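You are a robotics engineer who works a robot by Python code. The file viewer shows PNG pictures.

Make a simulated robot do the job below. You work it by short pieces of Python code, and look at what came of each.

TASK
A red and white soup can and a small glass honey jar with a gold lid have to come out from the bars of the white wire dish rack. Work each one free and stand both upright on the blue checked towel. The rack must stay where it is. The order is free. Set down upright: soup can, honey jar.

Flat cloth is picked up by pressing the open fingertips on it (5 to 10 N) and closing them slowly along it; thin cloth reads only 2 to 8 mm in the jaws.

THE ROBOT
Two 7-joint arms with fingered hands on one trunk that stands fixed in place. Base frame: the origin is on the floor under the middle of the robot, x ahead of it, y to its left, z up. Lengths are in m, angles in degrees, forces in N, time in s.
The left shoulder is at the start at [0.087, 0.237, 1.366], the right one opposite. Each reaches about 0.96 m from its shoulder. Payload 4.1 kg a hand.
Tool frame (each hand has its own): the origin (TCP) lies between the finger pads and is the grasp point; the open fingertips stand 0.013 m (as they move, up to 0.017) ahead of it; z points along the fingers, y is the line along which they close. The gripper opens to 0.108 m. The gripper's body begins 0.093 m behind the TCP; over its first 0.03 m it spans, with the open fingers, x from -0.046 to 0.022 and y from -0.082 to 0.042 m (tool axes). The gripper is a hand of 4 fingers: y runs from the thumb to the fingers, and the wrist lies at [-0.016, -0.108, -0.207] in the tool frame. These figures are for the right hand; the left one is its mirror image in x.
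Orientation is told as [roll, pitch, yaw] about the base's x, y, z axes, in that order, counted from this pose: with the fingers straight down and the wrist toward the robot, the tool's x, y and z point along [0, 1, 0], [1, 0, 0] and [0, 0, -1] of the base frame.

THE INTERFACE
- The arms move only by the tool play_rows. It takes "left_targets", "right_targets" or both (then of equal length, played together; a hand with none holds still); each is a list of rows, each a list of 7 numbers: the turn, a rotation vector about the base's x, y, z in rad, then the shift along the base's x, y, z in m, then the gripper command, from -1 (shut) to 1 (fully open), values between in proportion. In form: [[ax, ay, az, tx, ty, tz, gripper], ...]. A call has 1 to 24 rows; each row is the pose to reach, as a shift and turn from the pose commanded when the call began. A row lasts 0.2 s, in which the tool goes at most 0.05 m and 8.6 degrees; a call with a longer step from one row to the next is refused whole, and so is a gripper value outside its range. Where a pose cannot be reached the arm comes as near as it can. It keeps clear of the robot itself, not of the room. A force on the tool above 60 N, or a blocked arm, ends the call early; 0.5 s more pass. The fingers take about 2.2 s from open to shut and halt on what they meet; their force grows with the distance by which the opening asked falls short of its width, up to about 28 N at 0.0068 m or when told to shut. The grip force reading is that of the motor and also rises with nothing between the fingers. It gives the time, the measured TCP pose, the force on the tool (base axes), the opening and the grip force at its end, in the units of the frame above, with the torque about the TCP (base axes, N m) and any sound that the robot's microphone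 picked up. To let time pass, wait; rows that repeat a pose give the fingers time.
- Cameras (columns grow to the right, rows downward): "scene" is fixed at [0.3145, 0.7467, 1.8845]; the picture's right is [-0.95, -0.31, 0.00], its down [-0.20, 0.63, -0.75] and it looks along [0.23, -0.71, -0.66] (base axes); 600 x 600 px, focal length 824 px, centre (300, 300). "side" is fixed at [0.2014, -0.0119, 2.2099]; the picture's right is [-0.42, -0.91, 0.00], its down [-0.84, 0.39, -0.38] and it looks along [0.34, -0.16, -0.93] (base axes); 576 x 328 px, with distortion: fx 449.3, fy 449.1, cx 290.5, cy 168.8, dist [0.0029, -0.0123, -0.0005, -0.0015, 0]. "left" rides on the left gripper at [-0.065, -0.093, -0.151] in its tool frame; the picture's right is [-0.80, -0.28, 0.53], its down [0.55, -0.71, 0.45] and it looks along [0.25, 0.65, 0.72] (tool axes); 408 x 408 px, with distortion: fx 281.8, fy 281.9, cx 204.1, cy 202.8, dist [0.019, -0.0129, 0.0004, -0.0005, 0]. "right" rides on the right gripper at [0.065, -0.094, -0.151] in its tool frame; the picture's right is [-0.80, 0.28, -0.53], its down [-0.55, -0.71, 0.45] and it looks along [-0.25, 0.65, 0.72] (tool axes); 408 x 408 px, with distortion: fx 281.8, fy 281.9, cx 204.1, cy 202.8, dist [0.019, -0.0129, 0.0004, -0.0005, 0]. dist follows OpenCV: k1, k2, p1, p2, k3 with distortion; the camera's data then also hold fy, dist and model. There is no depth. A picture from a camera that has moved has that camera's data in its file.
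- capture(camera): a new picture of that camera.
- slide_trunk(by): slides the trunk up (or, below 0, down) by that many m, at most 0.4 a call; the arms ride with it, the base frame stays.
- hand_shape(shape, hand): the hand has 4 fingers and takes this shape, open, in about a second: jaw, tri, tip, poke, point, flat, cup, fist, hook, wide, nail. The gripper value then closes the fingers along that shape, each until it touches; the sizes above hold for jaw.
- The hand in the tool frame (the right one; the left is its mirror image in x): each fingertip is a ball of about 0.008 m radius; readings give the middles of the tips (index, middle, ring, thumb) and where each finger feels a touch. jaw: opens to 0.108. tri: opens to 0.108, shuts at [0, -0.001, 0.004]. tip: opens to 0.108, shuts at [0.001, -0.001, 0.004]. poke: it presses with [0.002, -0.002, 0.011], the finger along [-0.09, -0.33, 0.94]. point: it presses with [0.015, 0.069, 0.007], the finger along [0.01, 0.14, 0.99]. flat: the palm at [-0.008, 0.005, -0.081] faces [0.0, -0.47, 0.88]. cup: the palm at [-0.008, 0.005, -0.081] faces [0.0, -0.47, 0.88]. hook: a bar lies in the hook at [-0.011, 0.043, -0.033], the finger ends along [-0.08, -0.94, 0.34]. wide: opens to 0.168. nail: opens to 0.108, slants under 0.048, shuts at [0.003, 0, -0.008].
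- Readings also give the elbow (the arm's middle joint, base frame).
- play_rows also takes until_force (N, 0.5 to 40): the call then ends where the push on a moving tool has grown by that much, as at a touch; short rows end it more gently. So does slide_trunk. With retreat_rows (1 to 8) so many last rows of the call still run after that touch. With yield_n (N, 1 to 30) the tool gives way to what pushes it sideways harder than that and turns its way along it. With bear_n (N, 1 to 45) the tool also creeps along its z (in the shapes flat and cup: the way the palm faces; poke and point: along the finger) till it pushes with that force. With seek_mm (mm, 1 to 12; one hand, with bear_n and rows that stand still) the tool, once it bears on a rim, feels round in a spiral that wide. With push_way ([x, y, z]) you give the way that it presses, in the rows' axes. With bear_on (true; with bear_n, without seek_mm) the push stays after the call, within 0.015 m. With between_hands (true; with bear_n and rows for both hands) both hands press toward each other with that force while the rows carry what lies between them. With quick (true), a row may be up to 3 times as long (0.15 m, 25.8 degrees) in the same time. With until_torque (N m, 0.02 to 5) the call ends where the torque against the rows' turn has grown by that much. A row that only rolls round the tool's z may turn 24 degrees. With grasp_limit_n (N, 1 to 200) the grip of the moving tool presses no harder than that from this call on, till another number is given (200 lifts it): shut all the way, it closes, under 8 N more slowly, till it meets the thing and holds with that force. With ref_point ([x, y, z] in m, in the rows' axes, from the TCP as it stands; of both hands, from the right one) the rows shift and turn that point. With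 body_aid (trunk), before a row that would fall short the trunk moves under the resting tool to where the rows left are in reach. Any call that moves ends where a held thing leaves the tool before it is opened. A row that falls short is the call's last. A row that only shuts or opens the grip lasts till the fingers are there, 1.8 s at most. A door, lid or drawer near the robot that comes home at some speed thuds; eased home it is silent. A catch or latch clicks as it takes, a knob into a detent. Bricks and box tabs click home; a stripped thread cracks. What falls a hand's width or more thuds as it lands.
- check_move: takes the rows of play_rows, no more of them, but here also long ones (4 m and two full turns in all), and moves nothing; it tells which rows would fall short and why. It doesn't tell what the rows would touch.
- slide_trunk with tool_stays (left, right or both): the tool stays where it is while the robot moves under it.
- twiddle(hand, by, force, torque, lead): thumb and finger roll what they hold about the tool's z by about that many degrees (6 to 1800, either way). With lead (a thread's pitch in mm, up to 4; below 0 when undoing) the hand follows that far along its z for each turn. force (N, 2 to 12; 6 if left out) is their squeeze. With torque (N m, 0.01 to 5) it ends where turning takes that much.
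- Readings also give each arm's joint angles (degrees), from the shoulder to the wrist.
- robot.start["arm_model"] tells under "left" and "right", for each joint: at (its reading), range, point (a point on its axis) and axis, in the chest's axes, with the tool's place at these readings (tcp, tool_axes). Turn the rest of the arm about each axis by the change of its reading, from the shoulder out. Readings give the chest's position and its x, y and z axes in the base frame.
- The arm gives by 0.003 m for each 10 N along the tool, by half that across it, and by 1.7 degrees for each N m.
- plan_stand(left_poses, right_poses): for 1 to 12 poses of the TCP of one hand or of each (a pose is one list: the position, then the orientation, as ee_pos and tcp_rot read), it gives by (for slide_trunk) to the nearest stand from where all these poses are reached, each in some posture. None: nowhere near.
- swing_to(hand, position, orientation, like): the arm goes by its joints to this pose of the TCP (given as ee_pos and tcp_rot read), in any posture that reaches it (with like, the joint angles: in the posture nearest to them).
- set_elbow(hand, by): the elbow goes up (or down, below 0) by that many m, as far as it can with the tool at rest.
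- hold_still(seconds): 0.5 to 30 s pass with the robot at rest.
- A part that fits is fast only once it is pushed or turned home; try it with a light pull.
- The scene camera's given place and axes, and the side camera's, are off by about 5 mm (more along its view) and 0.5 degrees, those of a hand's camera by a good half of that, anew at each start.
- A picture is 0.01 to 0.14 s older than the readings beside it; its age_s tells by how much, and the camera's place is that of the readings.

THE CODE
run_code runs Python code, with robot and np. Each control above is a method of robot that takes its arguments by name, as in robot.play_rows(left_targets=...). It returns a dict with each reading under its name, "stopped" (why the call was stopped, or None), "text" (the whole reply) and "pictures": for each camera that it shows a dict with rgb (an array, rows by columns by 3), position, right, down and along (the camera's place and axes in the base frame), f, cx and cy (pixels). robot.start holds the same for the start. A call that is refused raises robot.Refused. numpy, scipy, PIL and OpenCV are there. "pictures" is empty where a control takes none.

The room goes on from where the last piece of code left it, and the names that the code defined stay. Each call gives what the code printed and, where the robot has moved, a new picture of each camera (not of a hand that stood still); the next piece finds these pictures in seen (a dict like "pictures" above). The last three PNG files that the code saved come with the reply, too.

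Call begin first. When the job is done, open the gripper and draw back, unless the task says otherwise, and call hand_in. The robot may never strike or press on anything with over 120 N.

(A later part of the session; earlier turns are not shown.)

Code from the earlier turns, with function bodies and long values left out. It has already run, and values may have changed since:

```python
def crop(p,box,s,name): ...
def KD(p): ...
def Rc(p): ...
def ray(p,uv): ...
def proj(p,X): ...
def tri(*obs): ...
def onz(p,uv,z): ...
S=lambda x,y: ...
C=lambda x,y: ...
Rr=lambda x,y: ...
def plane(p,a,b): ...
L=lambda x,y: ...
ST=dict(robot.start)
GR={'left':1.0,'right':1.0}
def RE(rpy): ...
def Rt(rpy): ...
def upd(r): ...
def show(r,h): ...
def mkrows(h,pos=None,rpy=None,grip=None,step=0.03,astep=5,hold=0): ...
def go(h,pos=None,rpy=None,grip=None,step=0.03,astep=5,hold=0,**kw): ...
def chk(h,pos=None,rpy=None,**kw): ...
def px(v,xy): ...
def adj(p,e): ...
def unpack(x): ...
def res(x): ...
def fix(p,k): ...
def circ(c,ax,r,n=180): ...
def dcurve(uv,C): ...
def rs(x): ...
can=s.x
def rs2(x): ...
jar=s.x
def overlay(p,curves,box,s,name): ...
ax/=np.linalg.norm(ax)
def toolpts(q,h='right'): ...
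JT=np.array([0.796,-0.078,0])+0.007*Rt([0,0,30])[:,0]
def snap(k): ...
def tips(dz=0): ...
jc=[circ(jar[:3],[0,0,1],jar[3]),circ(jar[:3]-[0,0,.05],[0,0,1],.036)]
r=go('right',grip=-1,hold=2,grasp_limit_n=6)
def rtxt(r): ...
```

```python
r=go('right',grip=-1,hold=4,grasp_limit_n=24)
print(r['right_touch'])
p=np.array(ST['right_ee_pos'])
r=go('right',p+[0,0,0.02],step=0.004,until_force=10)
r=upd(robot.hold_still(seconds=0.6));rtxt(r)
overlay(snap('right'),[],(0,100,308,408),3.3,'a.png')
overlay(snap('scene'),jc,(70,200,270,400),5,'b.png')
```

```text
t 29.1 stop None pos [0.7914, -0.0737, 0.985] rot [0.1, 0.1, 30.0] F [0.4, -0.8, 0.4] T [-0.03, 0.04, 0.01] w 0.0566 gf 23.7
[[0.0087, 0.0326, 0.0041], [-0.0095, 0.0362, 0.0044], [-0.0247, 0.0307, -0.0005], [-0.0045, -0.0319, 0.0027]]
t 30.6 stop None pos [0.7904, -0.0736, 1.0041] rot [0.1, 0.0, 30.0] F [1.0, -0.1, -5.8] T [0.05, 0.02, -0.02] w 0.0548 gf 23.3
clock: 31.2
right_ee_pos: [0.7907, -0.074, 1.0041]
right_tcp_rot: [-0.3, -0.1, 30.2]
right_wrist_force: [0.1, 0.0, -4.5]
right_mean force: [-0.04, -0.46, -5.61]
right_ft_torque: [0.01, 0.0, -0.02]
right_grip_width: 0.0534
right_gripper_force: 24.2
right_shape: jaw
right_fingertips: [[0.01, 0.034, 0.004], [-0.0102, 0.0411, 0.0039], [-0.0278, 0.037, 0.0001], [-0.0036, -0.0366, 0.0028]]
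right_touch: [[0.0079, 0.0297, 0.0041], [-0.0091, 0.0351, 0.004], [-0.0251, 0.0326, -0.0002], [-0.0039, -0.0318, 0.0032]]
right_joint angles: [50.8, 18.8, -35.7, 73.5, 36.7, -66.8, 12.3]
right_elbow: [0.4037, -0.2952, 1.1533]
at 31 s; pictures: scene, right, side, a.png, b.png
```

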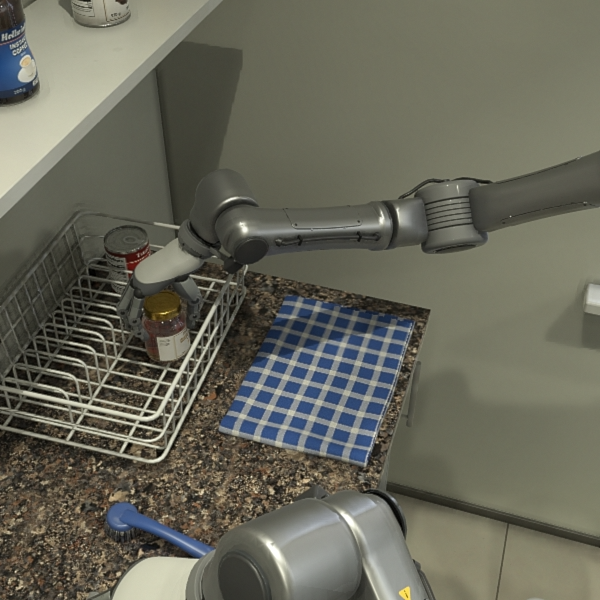

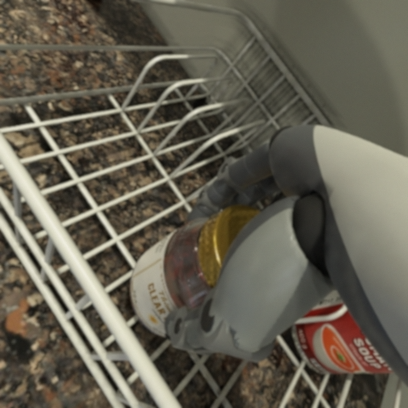

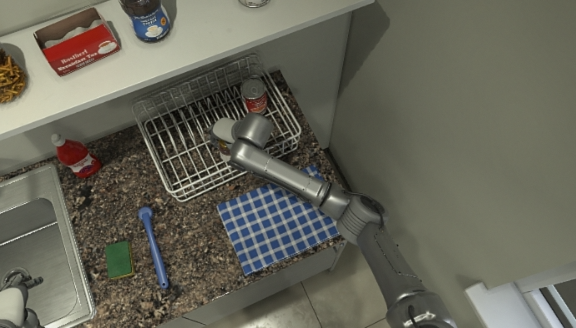

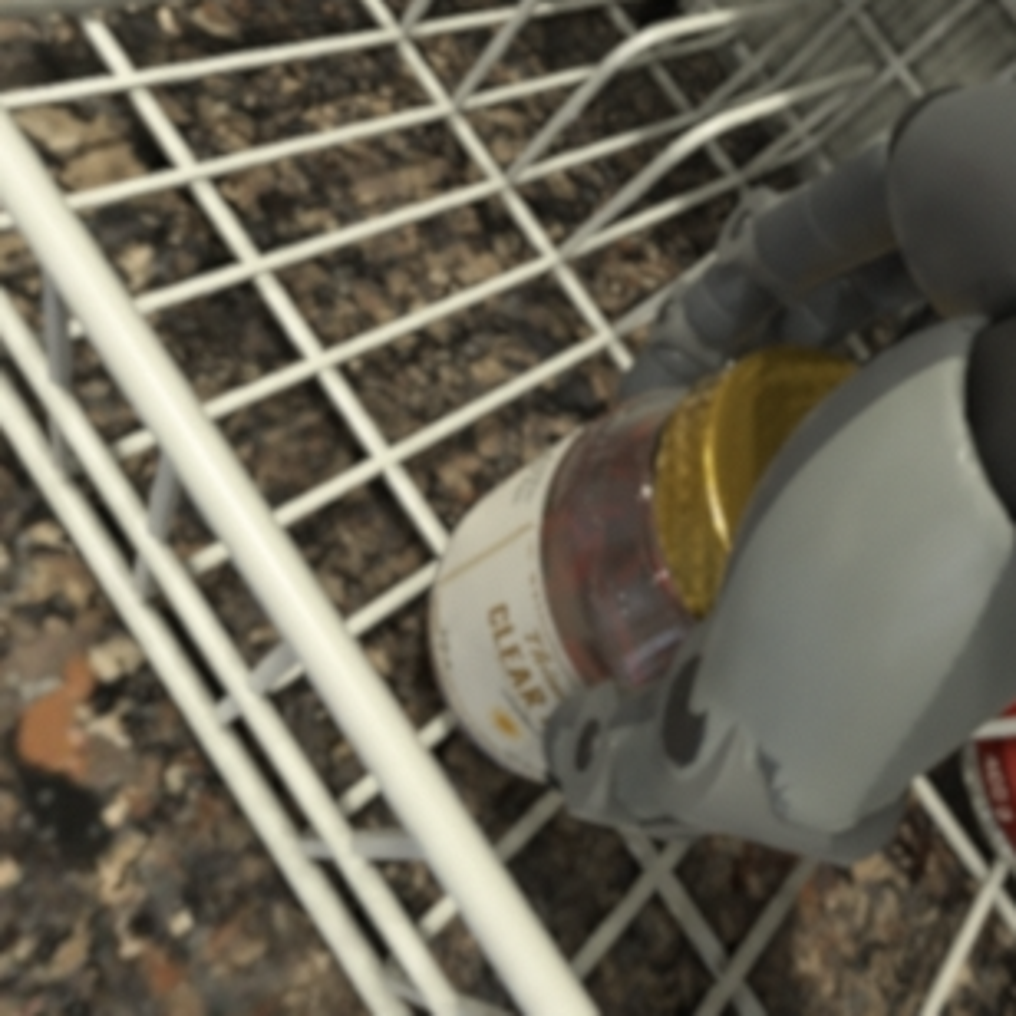

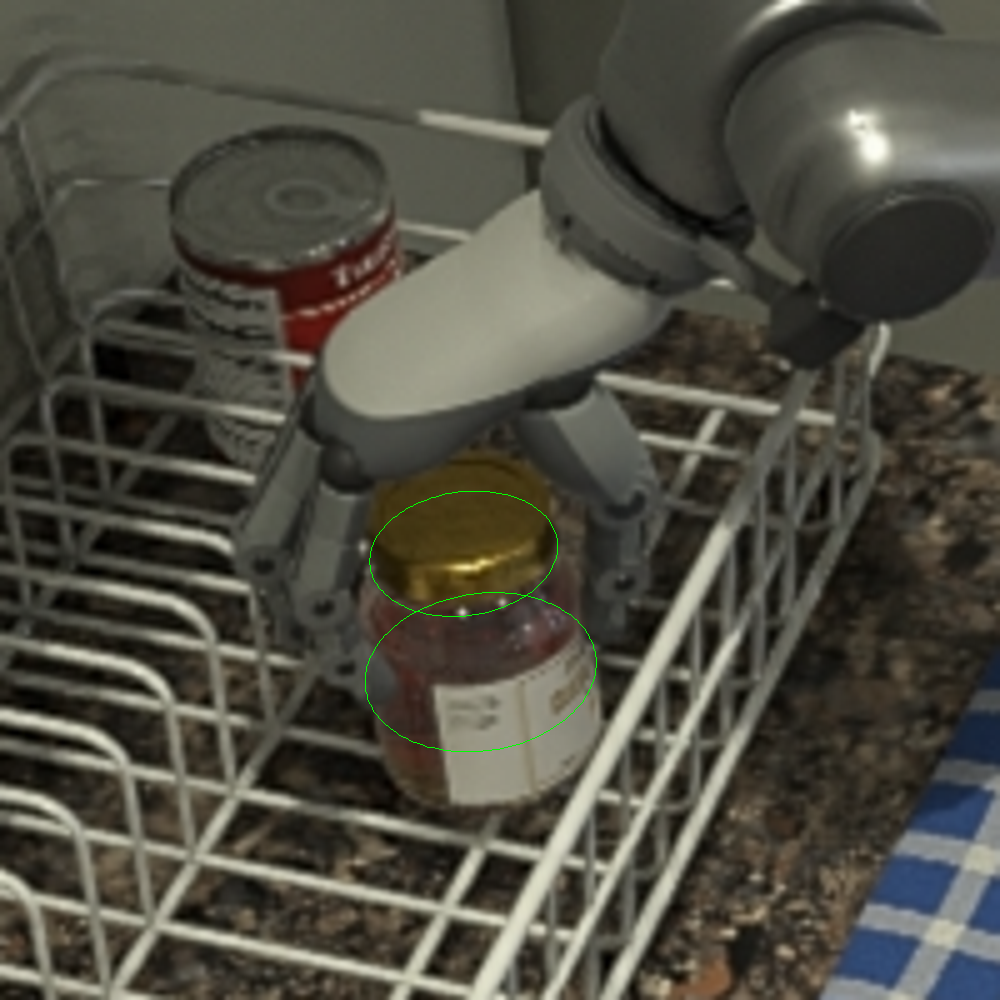

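```python
for i in range(3):
    r=upd(robot.hold_still(seconds=0.7));print(r['right_grip_width'],r['right_gripper_force'],r['right_touch'],r['right_mean force'])
```

```text
0.0534 23.9 [[0.0081, 0.0303, 0.0043], [-0.0089, 0.0352, 0.004], [-0.0266, 0.0333, 0.0007], [-0.0034, -0.0327, 0.0035]] [-0.14, -0.26, -5.37]
0.0534 23.9 [[0.0068, 0.0303, 0.0042], [-0.0099, 0.035, 0.0044], [-0.0258, 0.0331, -0.0002], [-0.0042, -0.0317, 0.0031]] [-0.1, 0.02, -5.24]
0.0534 23.8 [[0.007, 0.0303, 0.004], [-0.0099, 0.0347, 0.0035], [-0.0249, 0.0335, 0.0001], [-0.0032, -0.0321, 0.0032]] [0.03, -0.17, -5.32]
at 33 s; pictures: scene, side
```

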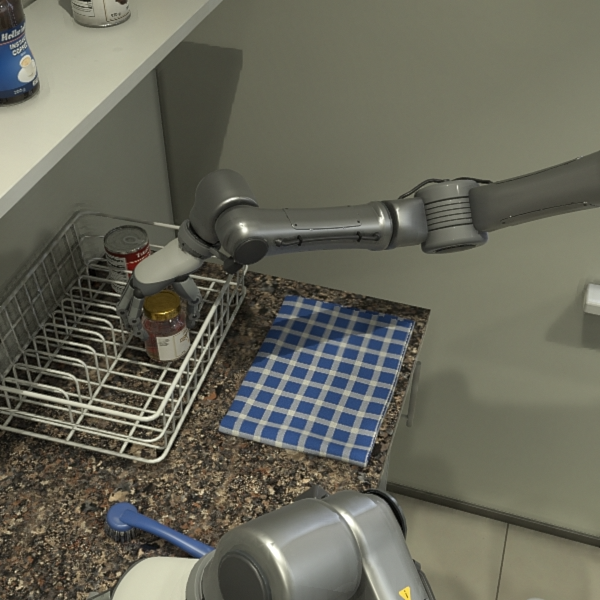

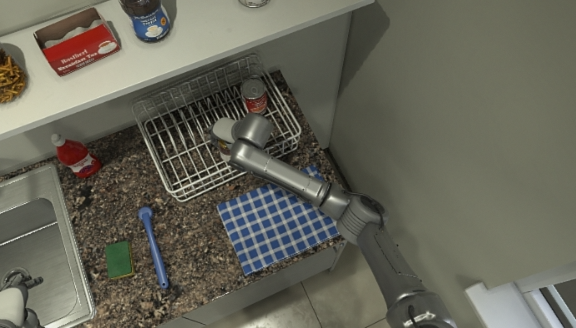

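```python
p=np.array(ST['right_ee_pos'])
r=go('right',[p[0],p[1],1.112],step=0.008,until_force=6)
print(r.get('right_touch'))
overlay(snap('right'),[],(0,100,308,408),3.3,'a.png')
overlay(snap('scene'),[],(70,160,270,360),5,'b.png')
```

```text
t 38.2 stop None pos [0.7923, -0.0729, 1.1119] rot [-0.3, -0.1, 30.2] F [-1.0, 0.1, -5.6] T [0.03, 0.04, 0.03] w 0.0534 gf 23.9
[[0.0073, 0.03, 0.0041], [-0.0089, 0.0345, 0.0036], [-0.0243, 0.0343, 0.0004], [-0.0042, -0.032, 0.0029]]
at 38 s; pictures: scene, right, side, a.png, b.png
```

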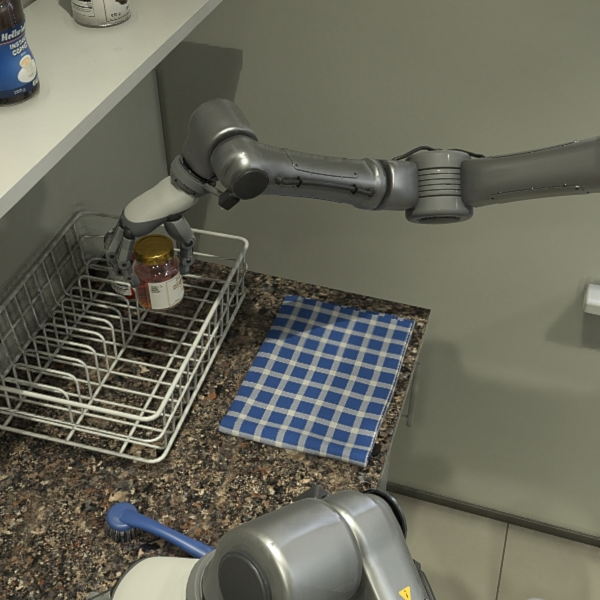

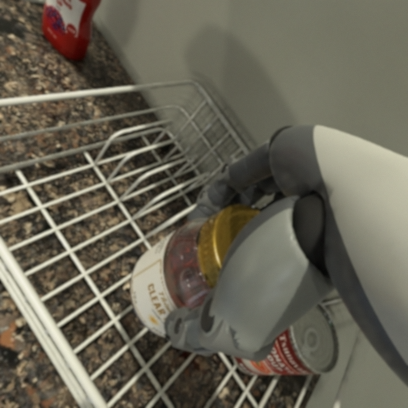

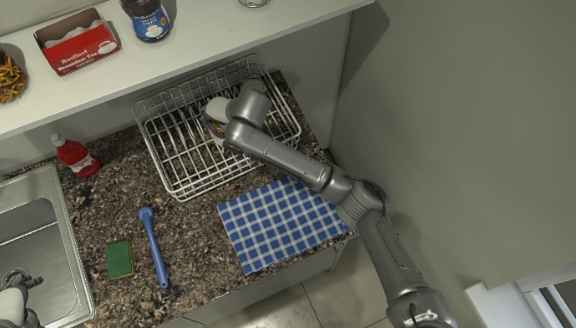

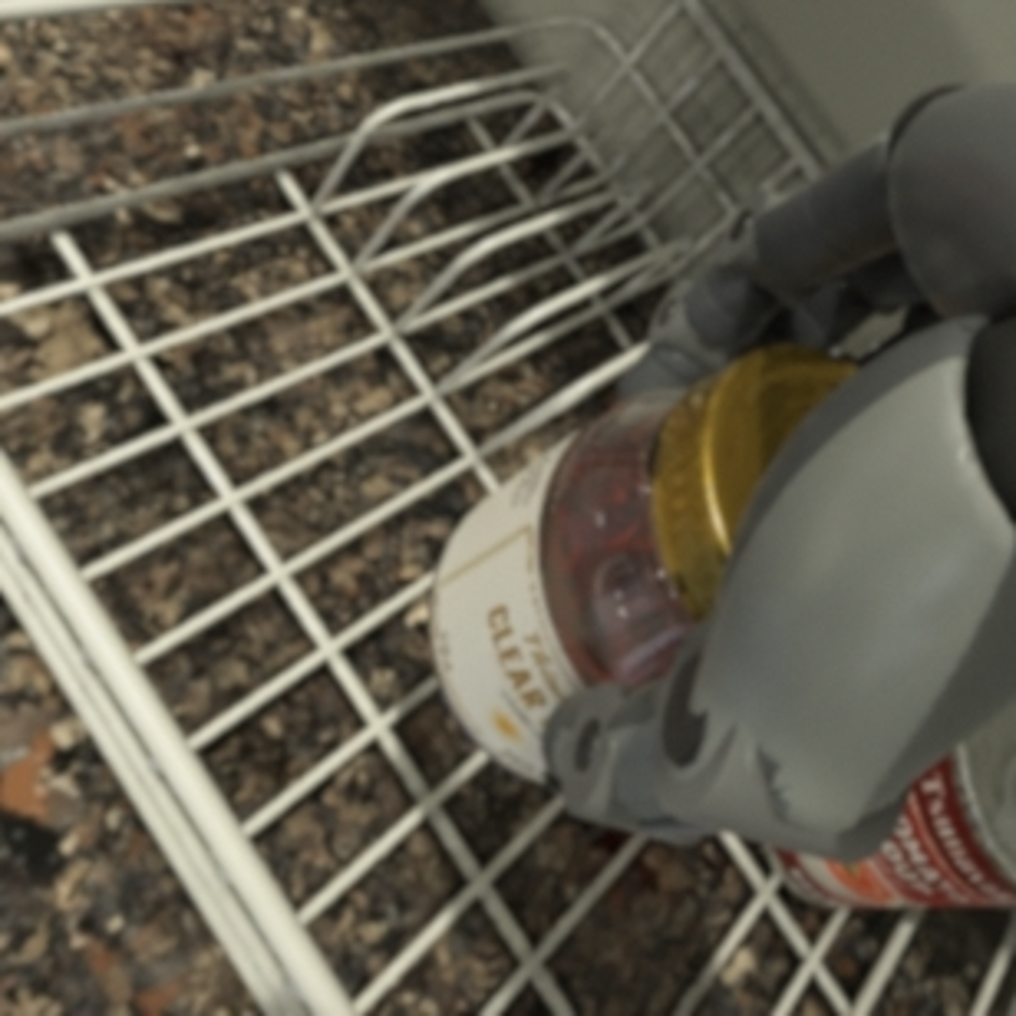

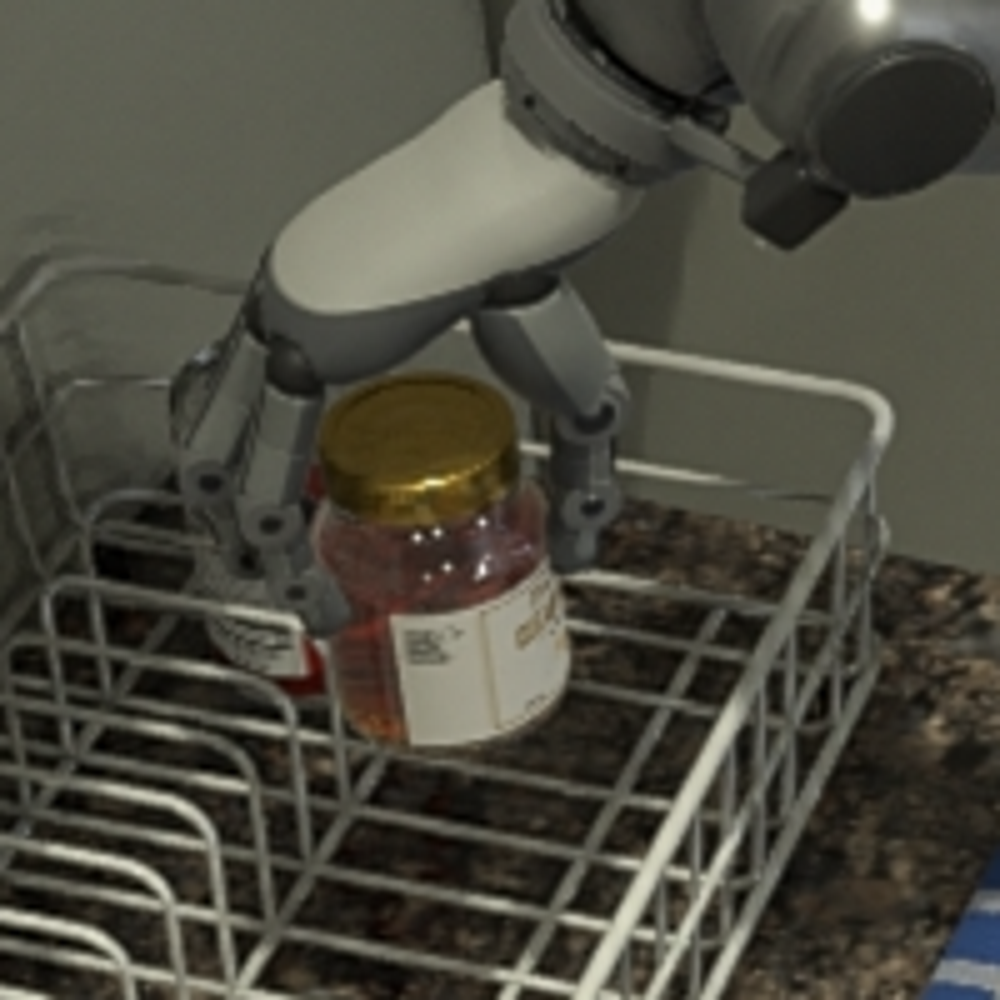

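```python
r=go('right',[0.558,-0.062,1.135],[0,0,30],step=0.014,hold=1)
print(r.get('right_touch'))
r=go('right',[0.558,-0.062,0.995],[0,0,30],step=0.014,hold=2)
rtxt(r)
def jarc(tilt=None):
    return [toolpts(circ([-0.011,0.0015,z],[0,0,1],rr)) for z,rr in((-0.049,.0285),(0.04,.035))]
ps=snap('scene');c=proj(ps,toolpts([0,0,0]))[0].astype(int)
overlay(snap('right'),jarc(),(0,100,308,408),3.3,'a.png')
overlay(ps,jarc(),(c[0]-80,c[1]-80,c[0]+80,c[1]+80),6,'b.png')
```

```text
t 42.3 stop None pos [0.5577, -0.0631, 1.1369] rot [-0.2, 0.1, 29.9] F [-0.2, -0.3, -5.3] T [0.03, 0.05, 0.02] w 0.0534 gf 24.0
[[0.0065, 0.0303, 0.0041], [-0.0082, 0.0351, 0.0042], [-0.0252, 0.0335, 0.001], [-0.0043, -0.0318, 0.0032]]
t 45.4 stop None pos [0.5581, -0.0627, 0.996] rot [-0.1, 0.1, 29.9] F [-0.2, 0.9, -5.4] T [0.05, 0.02, 0.01] w 0.0534 gf 24.3
clock: 45.4
right_ee_pos: [0.5581, -0.0627, 0.996]
right_tcp_rot: [-0.1, 0.1, 29.9]
right_wrist_force: [-0.2, 0.9, -5.4]
right_mean force: [0.18, 0.65, -5.75]
right_ft_torque: [0.05, 0.02, 0.01]
right_grip_width: 0.0534
right_gripper_force: 24.3
right_shape: jaw
right_fingertips: [[0.0102, 0.0344, 0.0036], [-0.0085, 0.0405, 0.0052], [-0.027, 0.038, 0.0007], [-0.0036, -0.0366, 0.0028]]
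right_touch: [[0.0075, 0.0303, 0.0031], [-0.0075, 0.036, 0.0037], [-0.0239, 0.0337, 0.0007], [-0.0037, -0.0319, 0.0031]]
right_joint angles: [28.2, 27.3, -44.7, 121.5, 21.7, -84.3, 34.2]
right_elbow: [0.2785, -0.3763, 1.0635]
right joints allow a turn about the tool's z of: [60.0, -230.0]
at 45 s; pictures: scene, right, side, a.png, b.png
```

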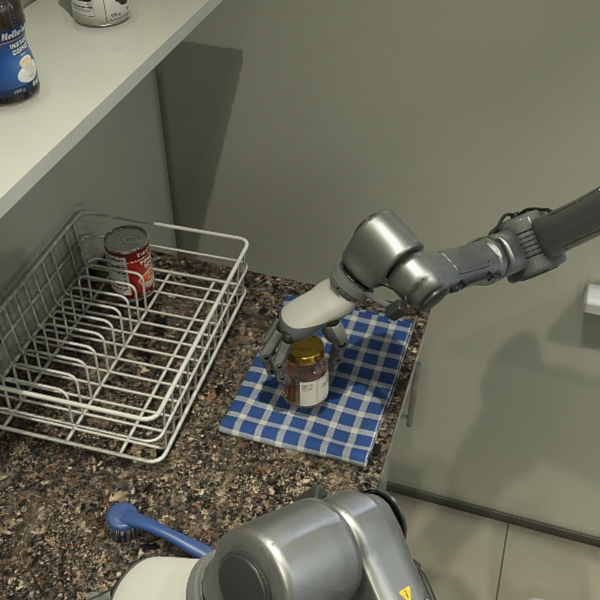

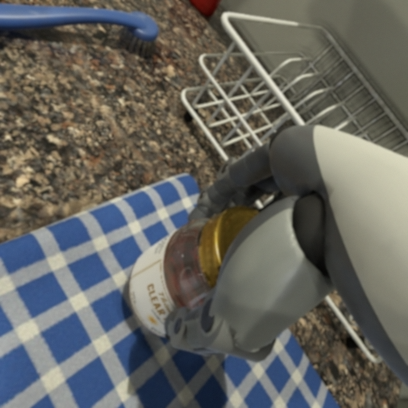

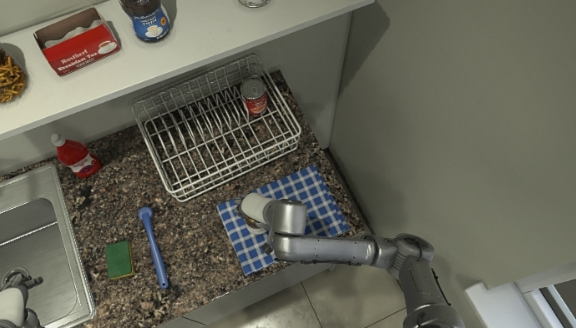

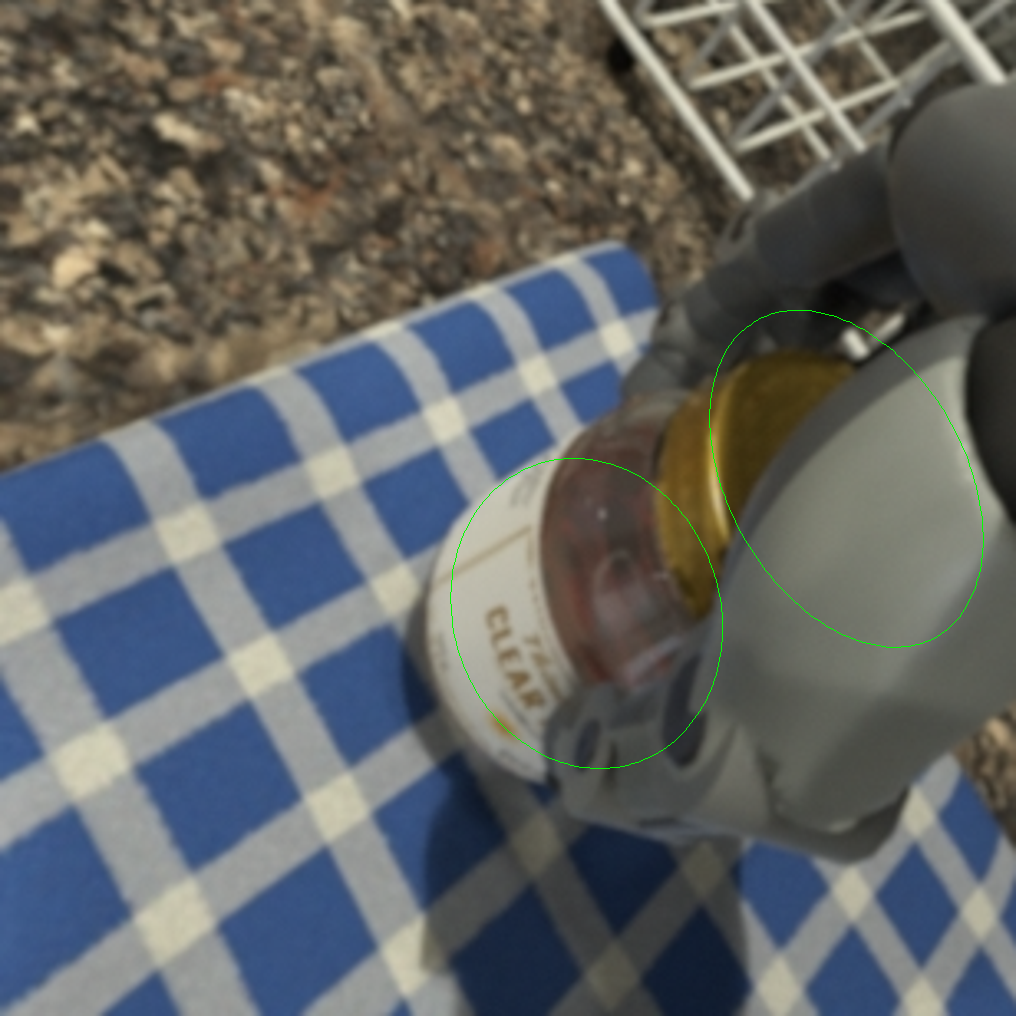

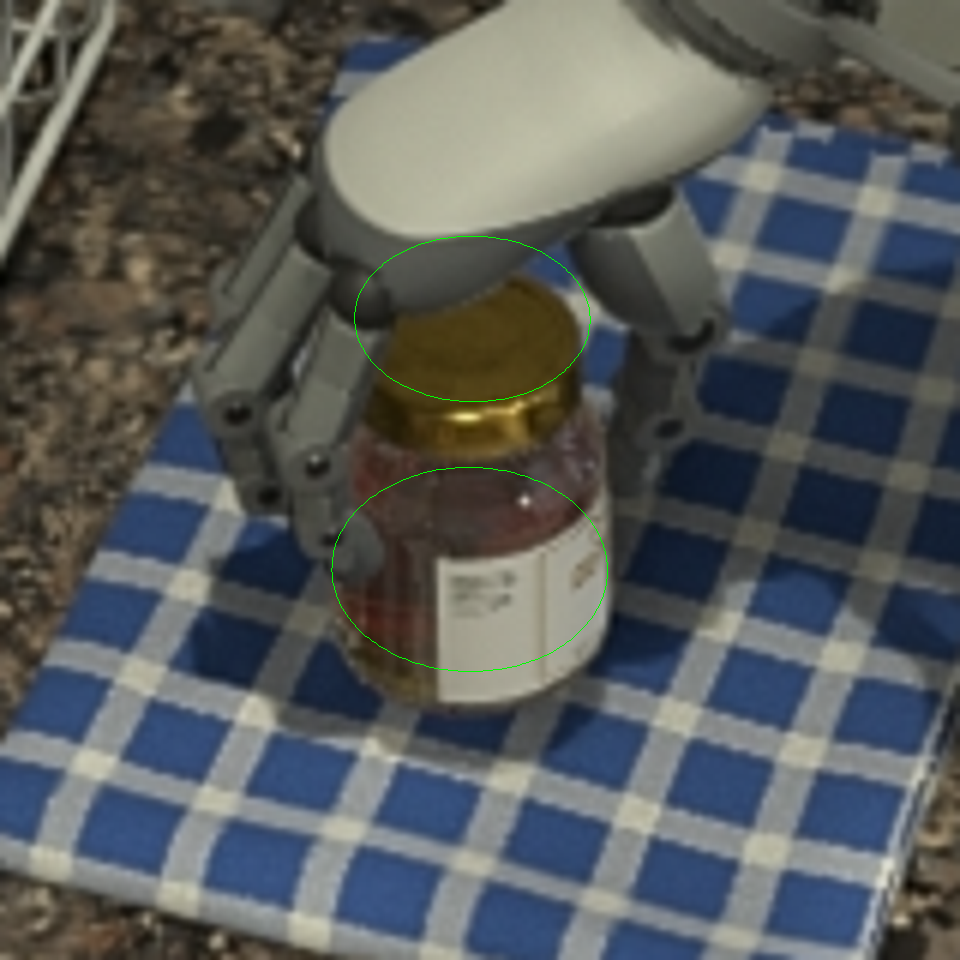

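```python
r=go('right',[0.558,-0.062,0.950],step=0.0025,until_force=4)
r=upd(robot.hold_still(seconds=0.6));rtxt(r)
ps=snap('scene');c=proj(ps,toolpts([0,0,0]))[0].astype(int)
overlay(ps,[],(c[0]-80,c[1]-80,c[0]+80,c[1]+80),6,'b.png')
```

```text
t 48.3 stop stopped in row 12 (right hand): the force on the tool changed by as much as was asked; the commanded pose now lies on the row's line, as far along as the tool got pos [0.5572, -0.0635, 0.9709] rot [-0.2, 0.1, 29.9] F [0.2, 0.4, -2.4] T [0.03, -0.01, 0.01] w 0.0534 gf 24.2
clock: 48.9
right_ee_pos: [0.5572, -0.0634, 0.9709]
right_tcp_rot: [-0.2, 0.1, 29.9]
right_wrist_force: [0.2, -0.3, -3.3]
right_mean force: [-0.01, -0.03, -3.21]
right_ft_torque: [-0.02, -0.02, 0.01]
right_grip_width: 0.0534
right_gripper_force: 24.4
right_shape: jaw
right_fingertips: [[0.0102, 0.0344, 0.0036], [-0.0098, 0.0408, 0.0047], [-0.027, 0.038, 0.0007], [-0.0036, -0.0366, 0.0028]]
right_touch: [[0.0063, 0.0301, 0.0036], [-0.0086, 0.0351, 0.0041], [-0.0236, 0.0336, -0.0002], [-0.004, -0.0315, 0.0031]]
right_joint angles: [26.4, 27.1, -45.8, 119.4, 19.8, -81.2, 33.5]
right_elbow: [0.2711, -0.3785, 1.0561]
at 49 s; pictures: scene, right, side, b.png
```

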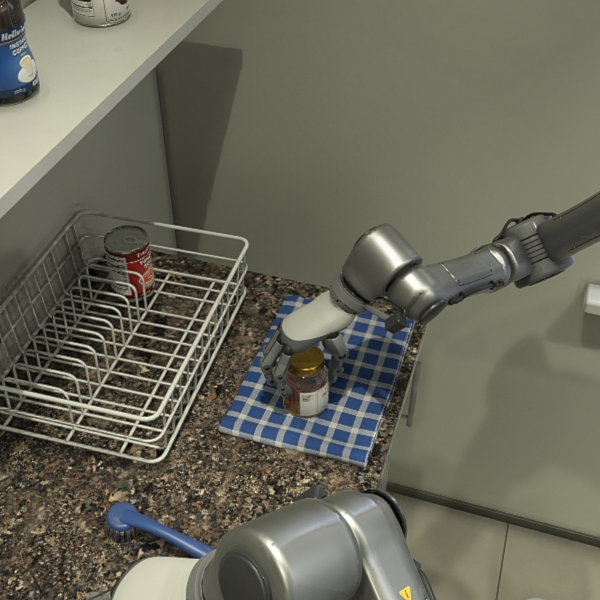

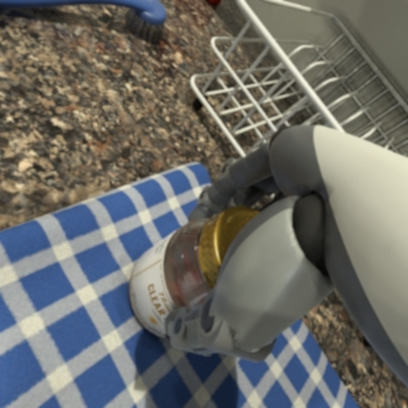

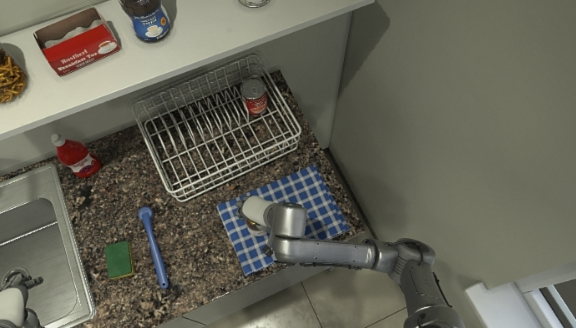

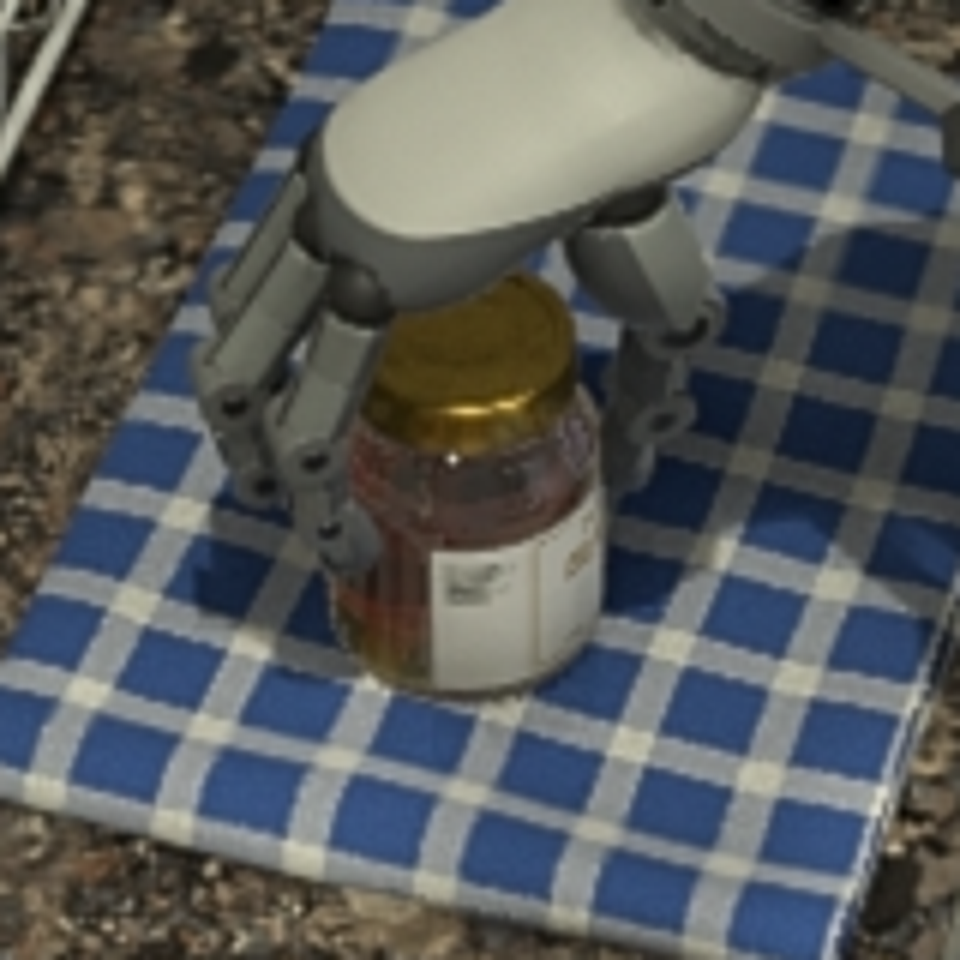

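```python
def nudge(dz,**kw):
    r=upd(robot.play_rows(right_targets=[[0,0,0,0,0,dz,GR['right']]]*4,**kw));print(r['right_ee_pos'],r['right_tcp_rot'],r.get('right_mean force'),r['right_ft_torque'],r['right_grip_width']);return r
for i in range(4):
    r=nudge(-0.001)
    if r['right_mean force'][2]>-0.3: break
```

```text
[0.557, -0.0618, 0.9722] [0.0, 0.0, 29.9] [0.69, -0.21, -2.27] [-0.01, 0.0, 0.0] 0.0532
[0.5573, -0.0621, 0.9722] [0.2, 0.0, 29.9] [-0.19, -0.35, -0.9] [0.0, -0.03, 0.02] 0.0532
[0.5573, -0.0615, 0.9718] [0.1, 0.0, 30.0] [-0.6, -0.25, 1.04] [-0.09, -0.02, -0.01] 0.0532
at 53 s; pictures: scene, side
```

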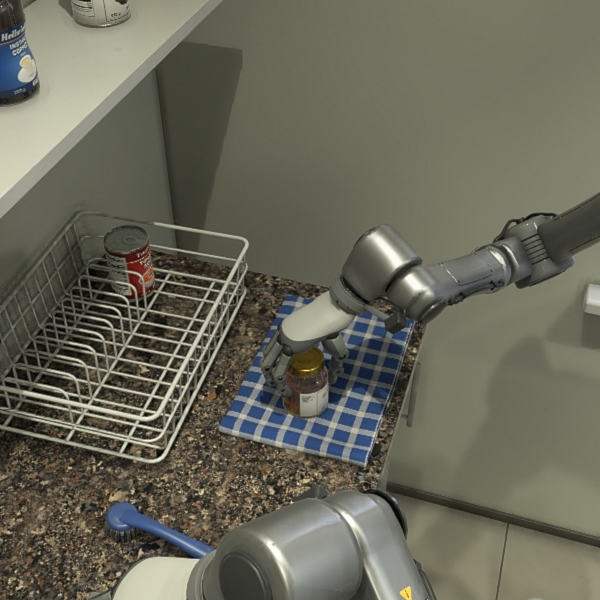

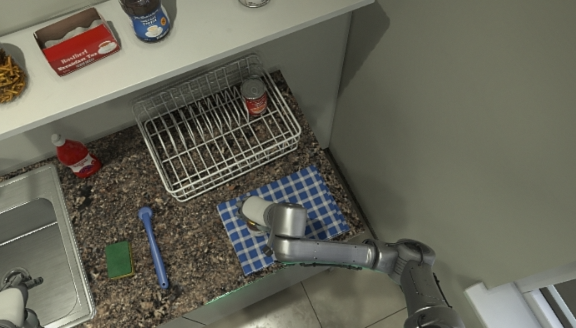

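```python
r=go('right',grip=1.0,hold=1)
print(r.get('right_touch'))
p=np.array(ST['right_ee_pos'])
if r['right_grip_width']>0.095:
    r=go('right',[p[0],p[1],1.04],step=0.008,until_force=3)
    if r['stopped'] is None: r=go('right',[p[0],p[1],1.11],step=0.02)
overlay(snap('scene'),[],(220,290,400,470),5,'b.png')
```

```text
t 55.8 stop None pos [0.5583, -0.0619, 0.9716] rot [0.3, 0.0, 29.9] F [0.1, 0.1, -0.2] T [0.0, 0.0, 0.02] w 0.1046 gf 0.1
None
t 58.9 stop None pos [0.5564, -0.0612, 1.036] rot [0.2, 0.0, 29.9] F [0.6, 0.0, 0.1] T [-0.01, 0.01, 0.02] w 0.1046 gf 0.0
t 60.2 stop None pos [0.5596, -0.0622, 1.1107] rot [0.3, 0.0, 29.9] F [-0.1, 0.1, 0.4] T [0.02, 0.01, 0.0] w 0.1046 gf 0.1
at 60 s; pictures: scene, right, side, b.png
```

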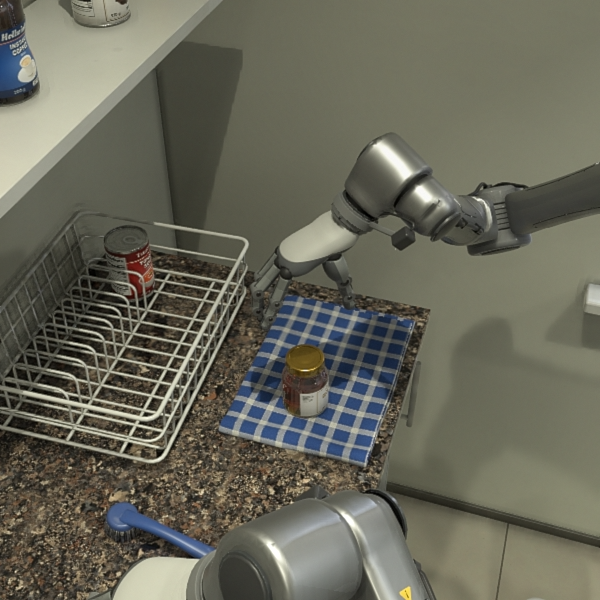

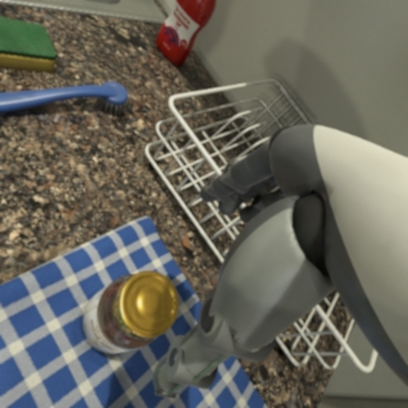

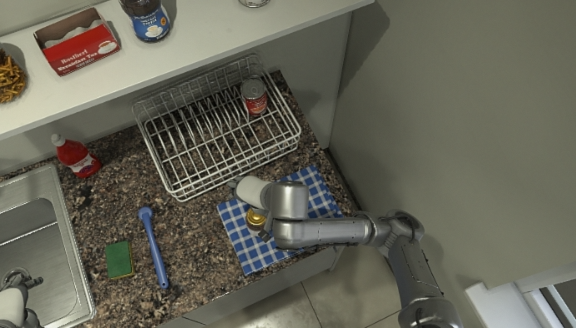

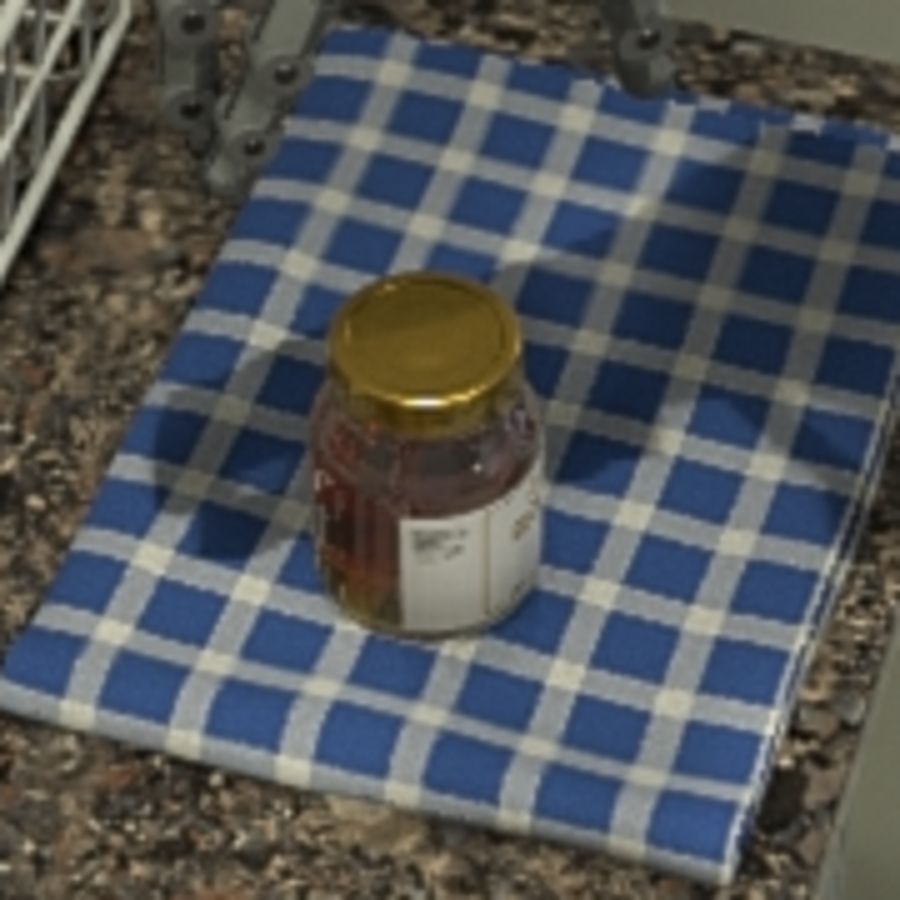

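```python
r=go('right',[0.74,-0.208,1.085],[0,0,5],step=0.025,hold=1)
CT=np.array([0.9265,-0.2150,0])+0.006*Rt([0,0,5])[:,0]
chk('right',[CT[0],CT[1],1.075],[0,0,5]);chk('right',[CT[0],CT[1],1.003],[0,0,5])
r=go('right',[0.84,CT[1],1.078],[0,0,5],step=0.015,hold=1)
rtxt(r)
cc=[circ(can[:3],ax,can[5]),circ(can[:3]-ax*can[6],ax,can[5])]
overlay(snap('right'),cc+tips(),(0,100,308,408),3.3,'a.png')
```

```text
t 62.9 stop None pos [0.7404, -0.2094, 1.0861] rot [0.0, 0.1, 5.0] F [0.0, 0.8, 0.1] T [0.02, 0.01, -0.01] w 0.1046 gf 0.1
right hand would fall short: row 7 (row 7: the arm is stretched; short by 0.006 m and 0.0 degrees; the last pose is in reach with the trunk moved by -0.05 m; with body_aid the robot looks for a place from which the rows are in reach)
right fingertips at the last pose, as now bent (base frame): [[0.986, -0.193, 1.07], [0.988, -0.212, 1.069], [0.99, -0.229, 1.074], [0.866, -0.22, 1.072]]
right hand would fall short: row 7 (row 7: the arm is stretched; short by 0.018 m and 0.0 degrees; the last pose is in reach with the trunk moved by -0.1 m; with body_aid the robot looks for a place from which the rows are in reach)
right fingertips at the last pose, as now bent (base frame): [[0.986, -0.193, 0.998], [0.988, -0.212, 0.997], [0.99, -0.229, 1.002], [0.866, -0.22, 1.0]]
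t 65.0 stop None pos [0.8398, -0.2074, 1.0763] rot [-0.1, 0.0, 5.1] F [0.5, 1.0, 1.1] T [0.0, 0.01, 0.0] w 0.1046 gf 0.0
clock: 65.0
right_ee_pos: [0.8398, -0.2074, 1.0763]
right_tcp_rot: [-0.1, 0.0, 5.1]
right_wrist_force: [0.5, 1.0, 1.1]
right_ft_torque: [0.0, 0.01, 0.0]
right_grip_width: 0.1046
right_gripper_force: 0.0
right_shape: jaw
right_fingertips: [[0.0091, 0.061, 0.0039], [-0.0098, 0.0623, 0.0044], [-0.0266, 0.0619, 0.0006], [-0.0066, -0.0612, 0.0033]]
right_joint angles: [55.1, 26.5, -31.0, 70.1, 31.9, -73.2, 28.4]
right_elbow: [0.4111, -0.338, 1.1967]
right joints allow a turn about the tool's z of: [80.0, -60.0]
at 65 s; pictures: scene, right, side, a.png
```

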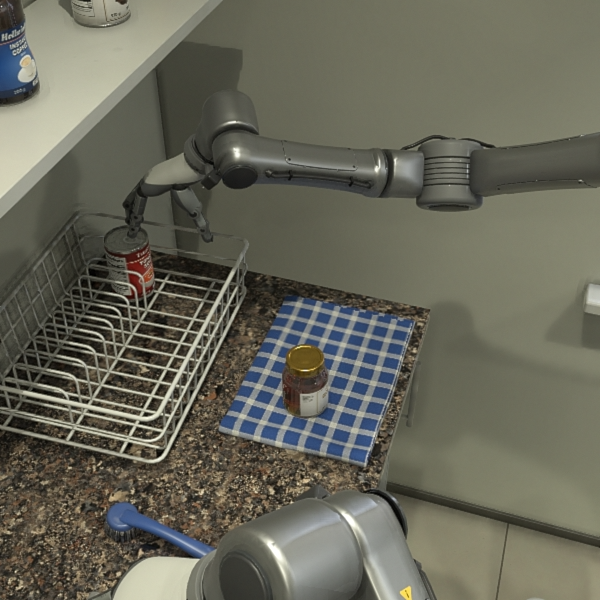

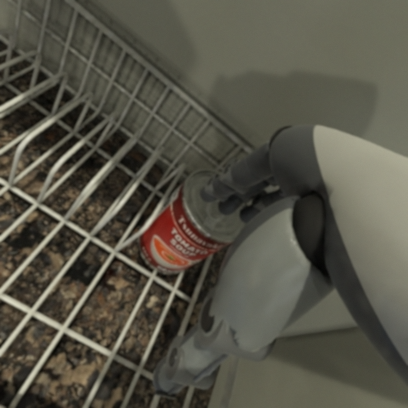

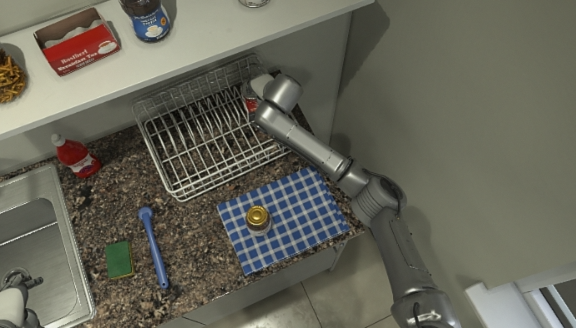

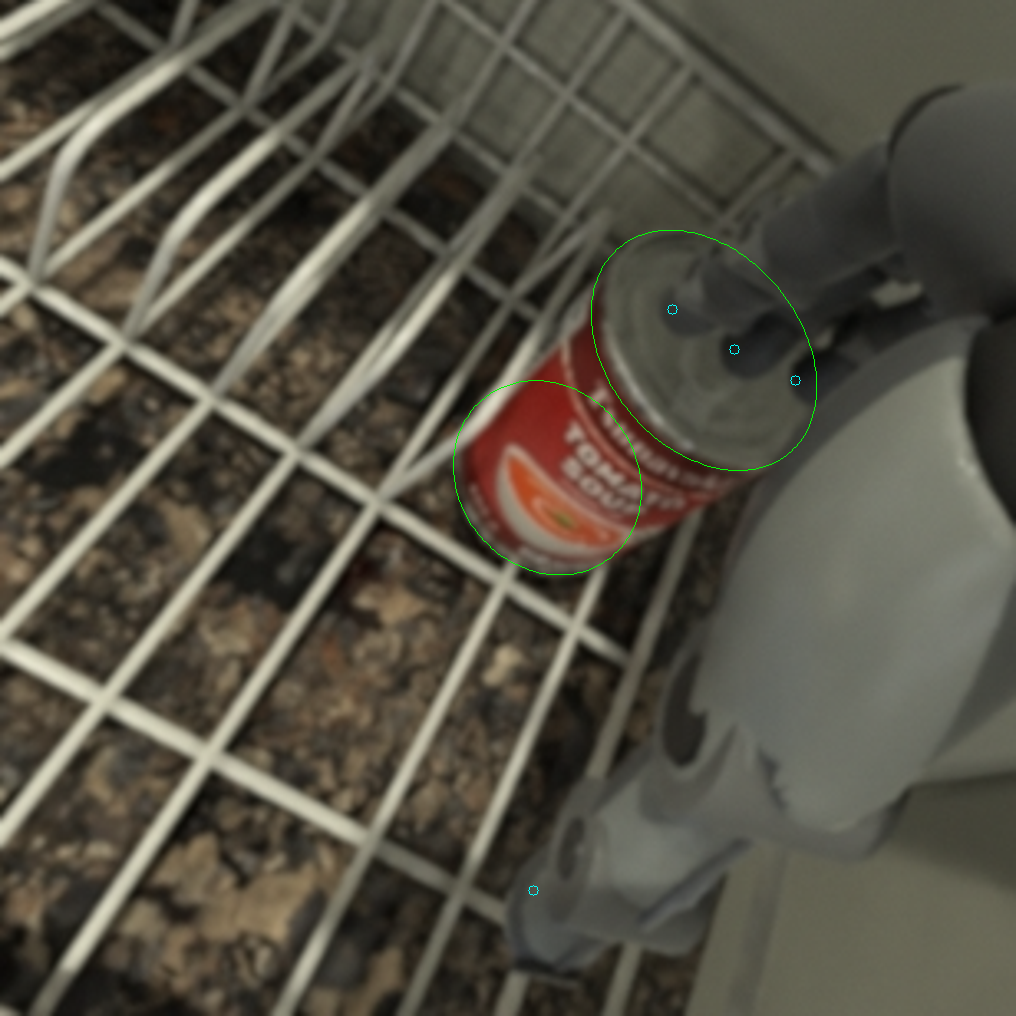

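```python
r=go('right',[0.80,CT[1],1.085],[0,-2.5,5],step=0.02)
r=upd(robot.slide_trunk(by=-0.12,tool_stays='both'));print(r['text'])
chk('right',[CT[0],CT[1],1.075],[0,-2.5,5]);chk('right',[CT[0]+0.005,CT[1],1.003],[0,-2.5,5])
```

```text
t 66.0 stop None pos [0.7995, -0.2099, 1.0857] rot [-0.2, -2.8, 5.0] F [-0.3, 1.2, -0.6] T [-0.02, -0.01, -0.04] w 0.1046 gf 0.2
clock: 68.4
left_ee_pos: [0.5193, 0.4507, 1.1706]
left_tcp_rot: [0.0, 0.0, -0.1]
left_wrist_force: [-0.7, 0.5, -0.5]
left_ft_torque: [0.03, 0.0, -0.01]
left_grip_width: 0.1078
left_gripper_force: 0.0
left_shape: jaw
left_fingertips: [[-0.0096, 0.0607, 0.0039], [0.0099, 0.0618, 0.004], [0.0278, 0.0622, 0.0004], [0.0068, -0.0614, 0.0022]]
left_joint angles: [18.8, 75.9, 13.1, 129.9, 73.5, -95.2, 40.3]
left_elbow: [0.1697, 0.6064, 1.1749]
right_ee_pos: [0.7999, -0.209, 1.0871]
right_tcp_rot: [-0.2, -2.7, 4.9]
right_wrist_force: [-0.9, -0.1, 0.4]
right_ft_torque: [0.01, 0.01, 0.01]
right_grip_width: 0.1046
right_gripper_force: 0.0
right_shape: jaw
right_fingertips: [[0.0091, 0.061, 0.0039], [-0.0098, 0.0623, 0.0044], [-0.0266, 0.0619, 0.0006], [-0.0066, -0.0612, 0.0033]]
right_joint angles: [58.1, 32.4, -26.7, 87.5, 35.2, -88.5, 33.1]
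right_elbow: [0.4206, -0.3713, 1.1101]
trunk travel left (down, up): [-0.746, 0.194]
chest position: [0.0058, 0.0015, 1.2411]
chest axes: [[1.0, 0.0, -0.0039], [0.0, 1.0, -0.0011], [0.0039, 0.0011, 1.0]]
every row is in reach
right fingertips at the last pose, as now bent (base frame): [[0.986, -0.195, 1.072], [0.988, -0.214, 1.071], [0.99, -0.231, 1.076], [0.865, -0.222, 1.069]]
every row is in reach
right fingertips at the last pose, as now bent (base frame): [[0.991, -0.195, 1.0], [0.993, -0.214, 0.999], [0.995, -0.231, 1.004], [0.87, -0.222, 0.997]]
at 68 s; pictures: scene, right, side
```

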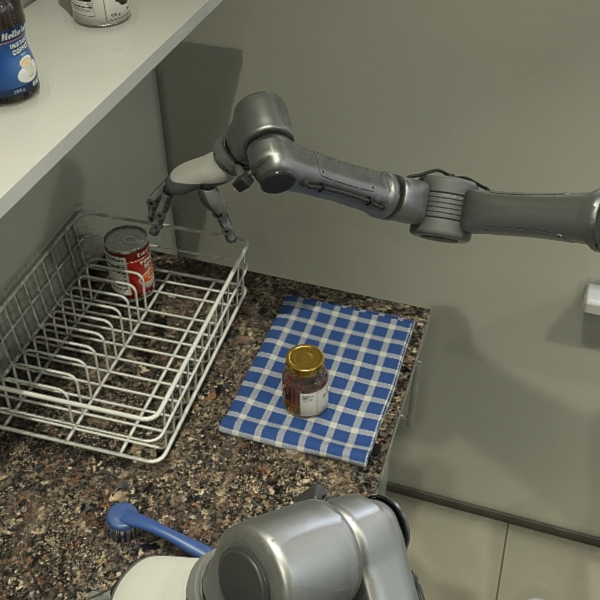

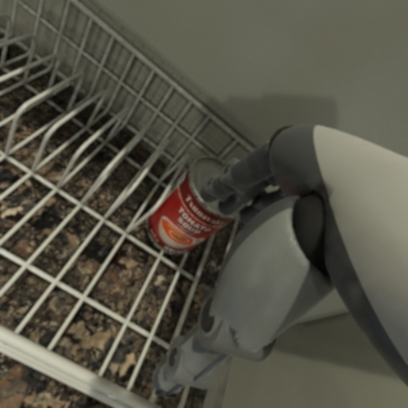

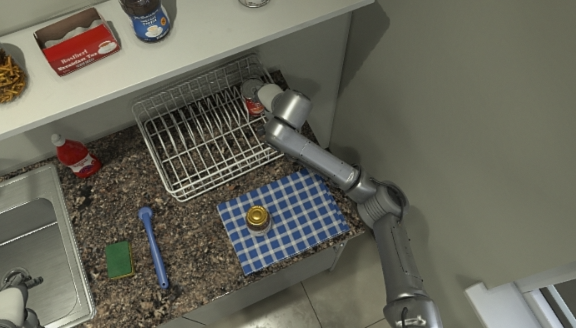

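```python
r=go('right',[CT[0]-0.002,CT[1],1.076],[0,-2,5],step=0.008,until_force=4)
rtxt(r)
overlay(snap('right'),cc+tips()+tips(-0.07),(0,100,308,408),3.3,'a.png')
overlay(snap('scene'),cc+tips()+tips(-0.07),(50,130,250,330),5,'b.png')
```

```text
t 74.6 stop None pos [0.9247, -0.2096, 1.0757] rot [0.2, -1.9, 5.1] F [-0.1, -0.2, 0.0] T [-0.01, -0.04, 0.03] w 0.1046 gf 0.1
clock: 74.6
right_ee_pos: [0.9247, -0.2096, 1.0757]
right_tcp_rot: [0.2, -1.9, 5.1]
right_wrist_force: [-0.1, -0.2, 0.0]
right_ft_torque: [-0.01, -0.04, 0.03]
right_grip_width: 0.1046
right_gripper_force: 0.1
right_shape: jaw
right_fingertips: [[0.0091, 0.061, 0.0039], [-0.0098, 0.0623, 0.0044], [-0.0266, 0.0619, 0.0006], [-0.0066, -0.0612, 0.0033]]
right_joint angles: [78.0, 22.3, -32.3, 37.0, 41.6, -65.7, 16.1]
right_elbow: [0.4677, -0.268, 1.2091]
right joints allow a turn about the tool's z of: [30.0, -10.0]
at 75 s; pictures: scene, right, side, a.png, b.png
```

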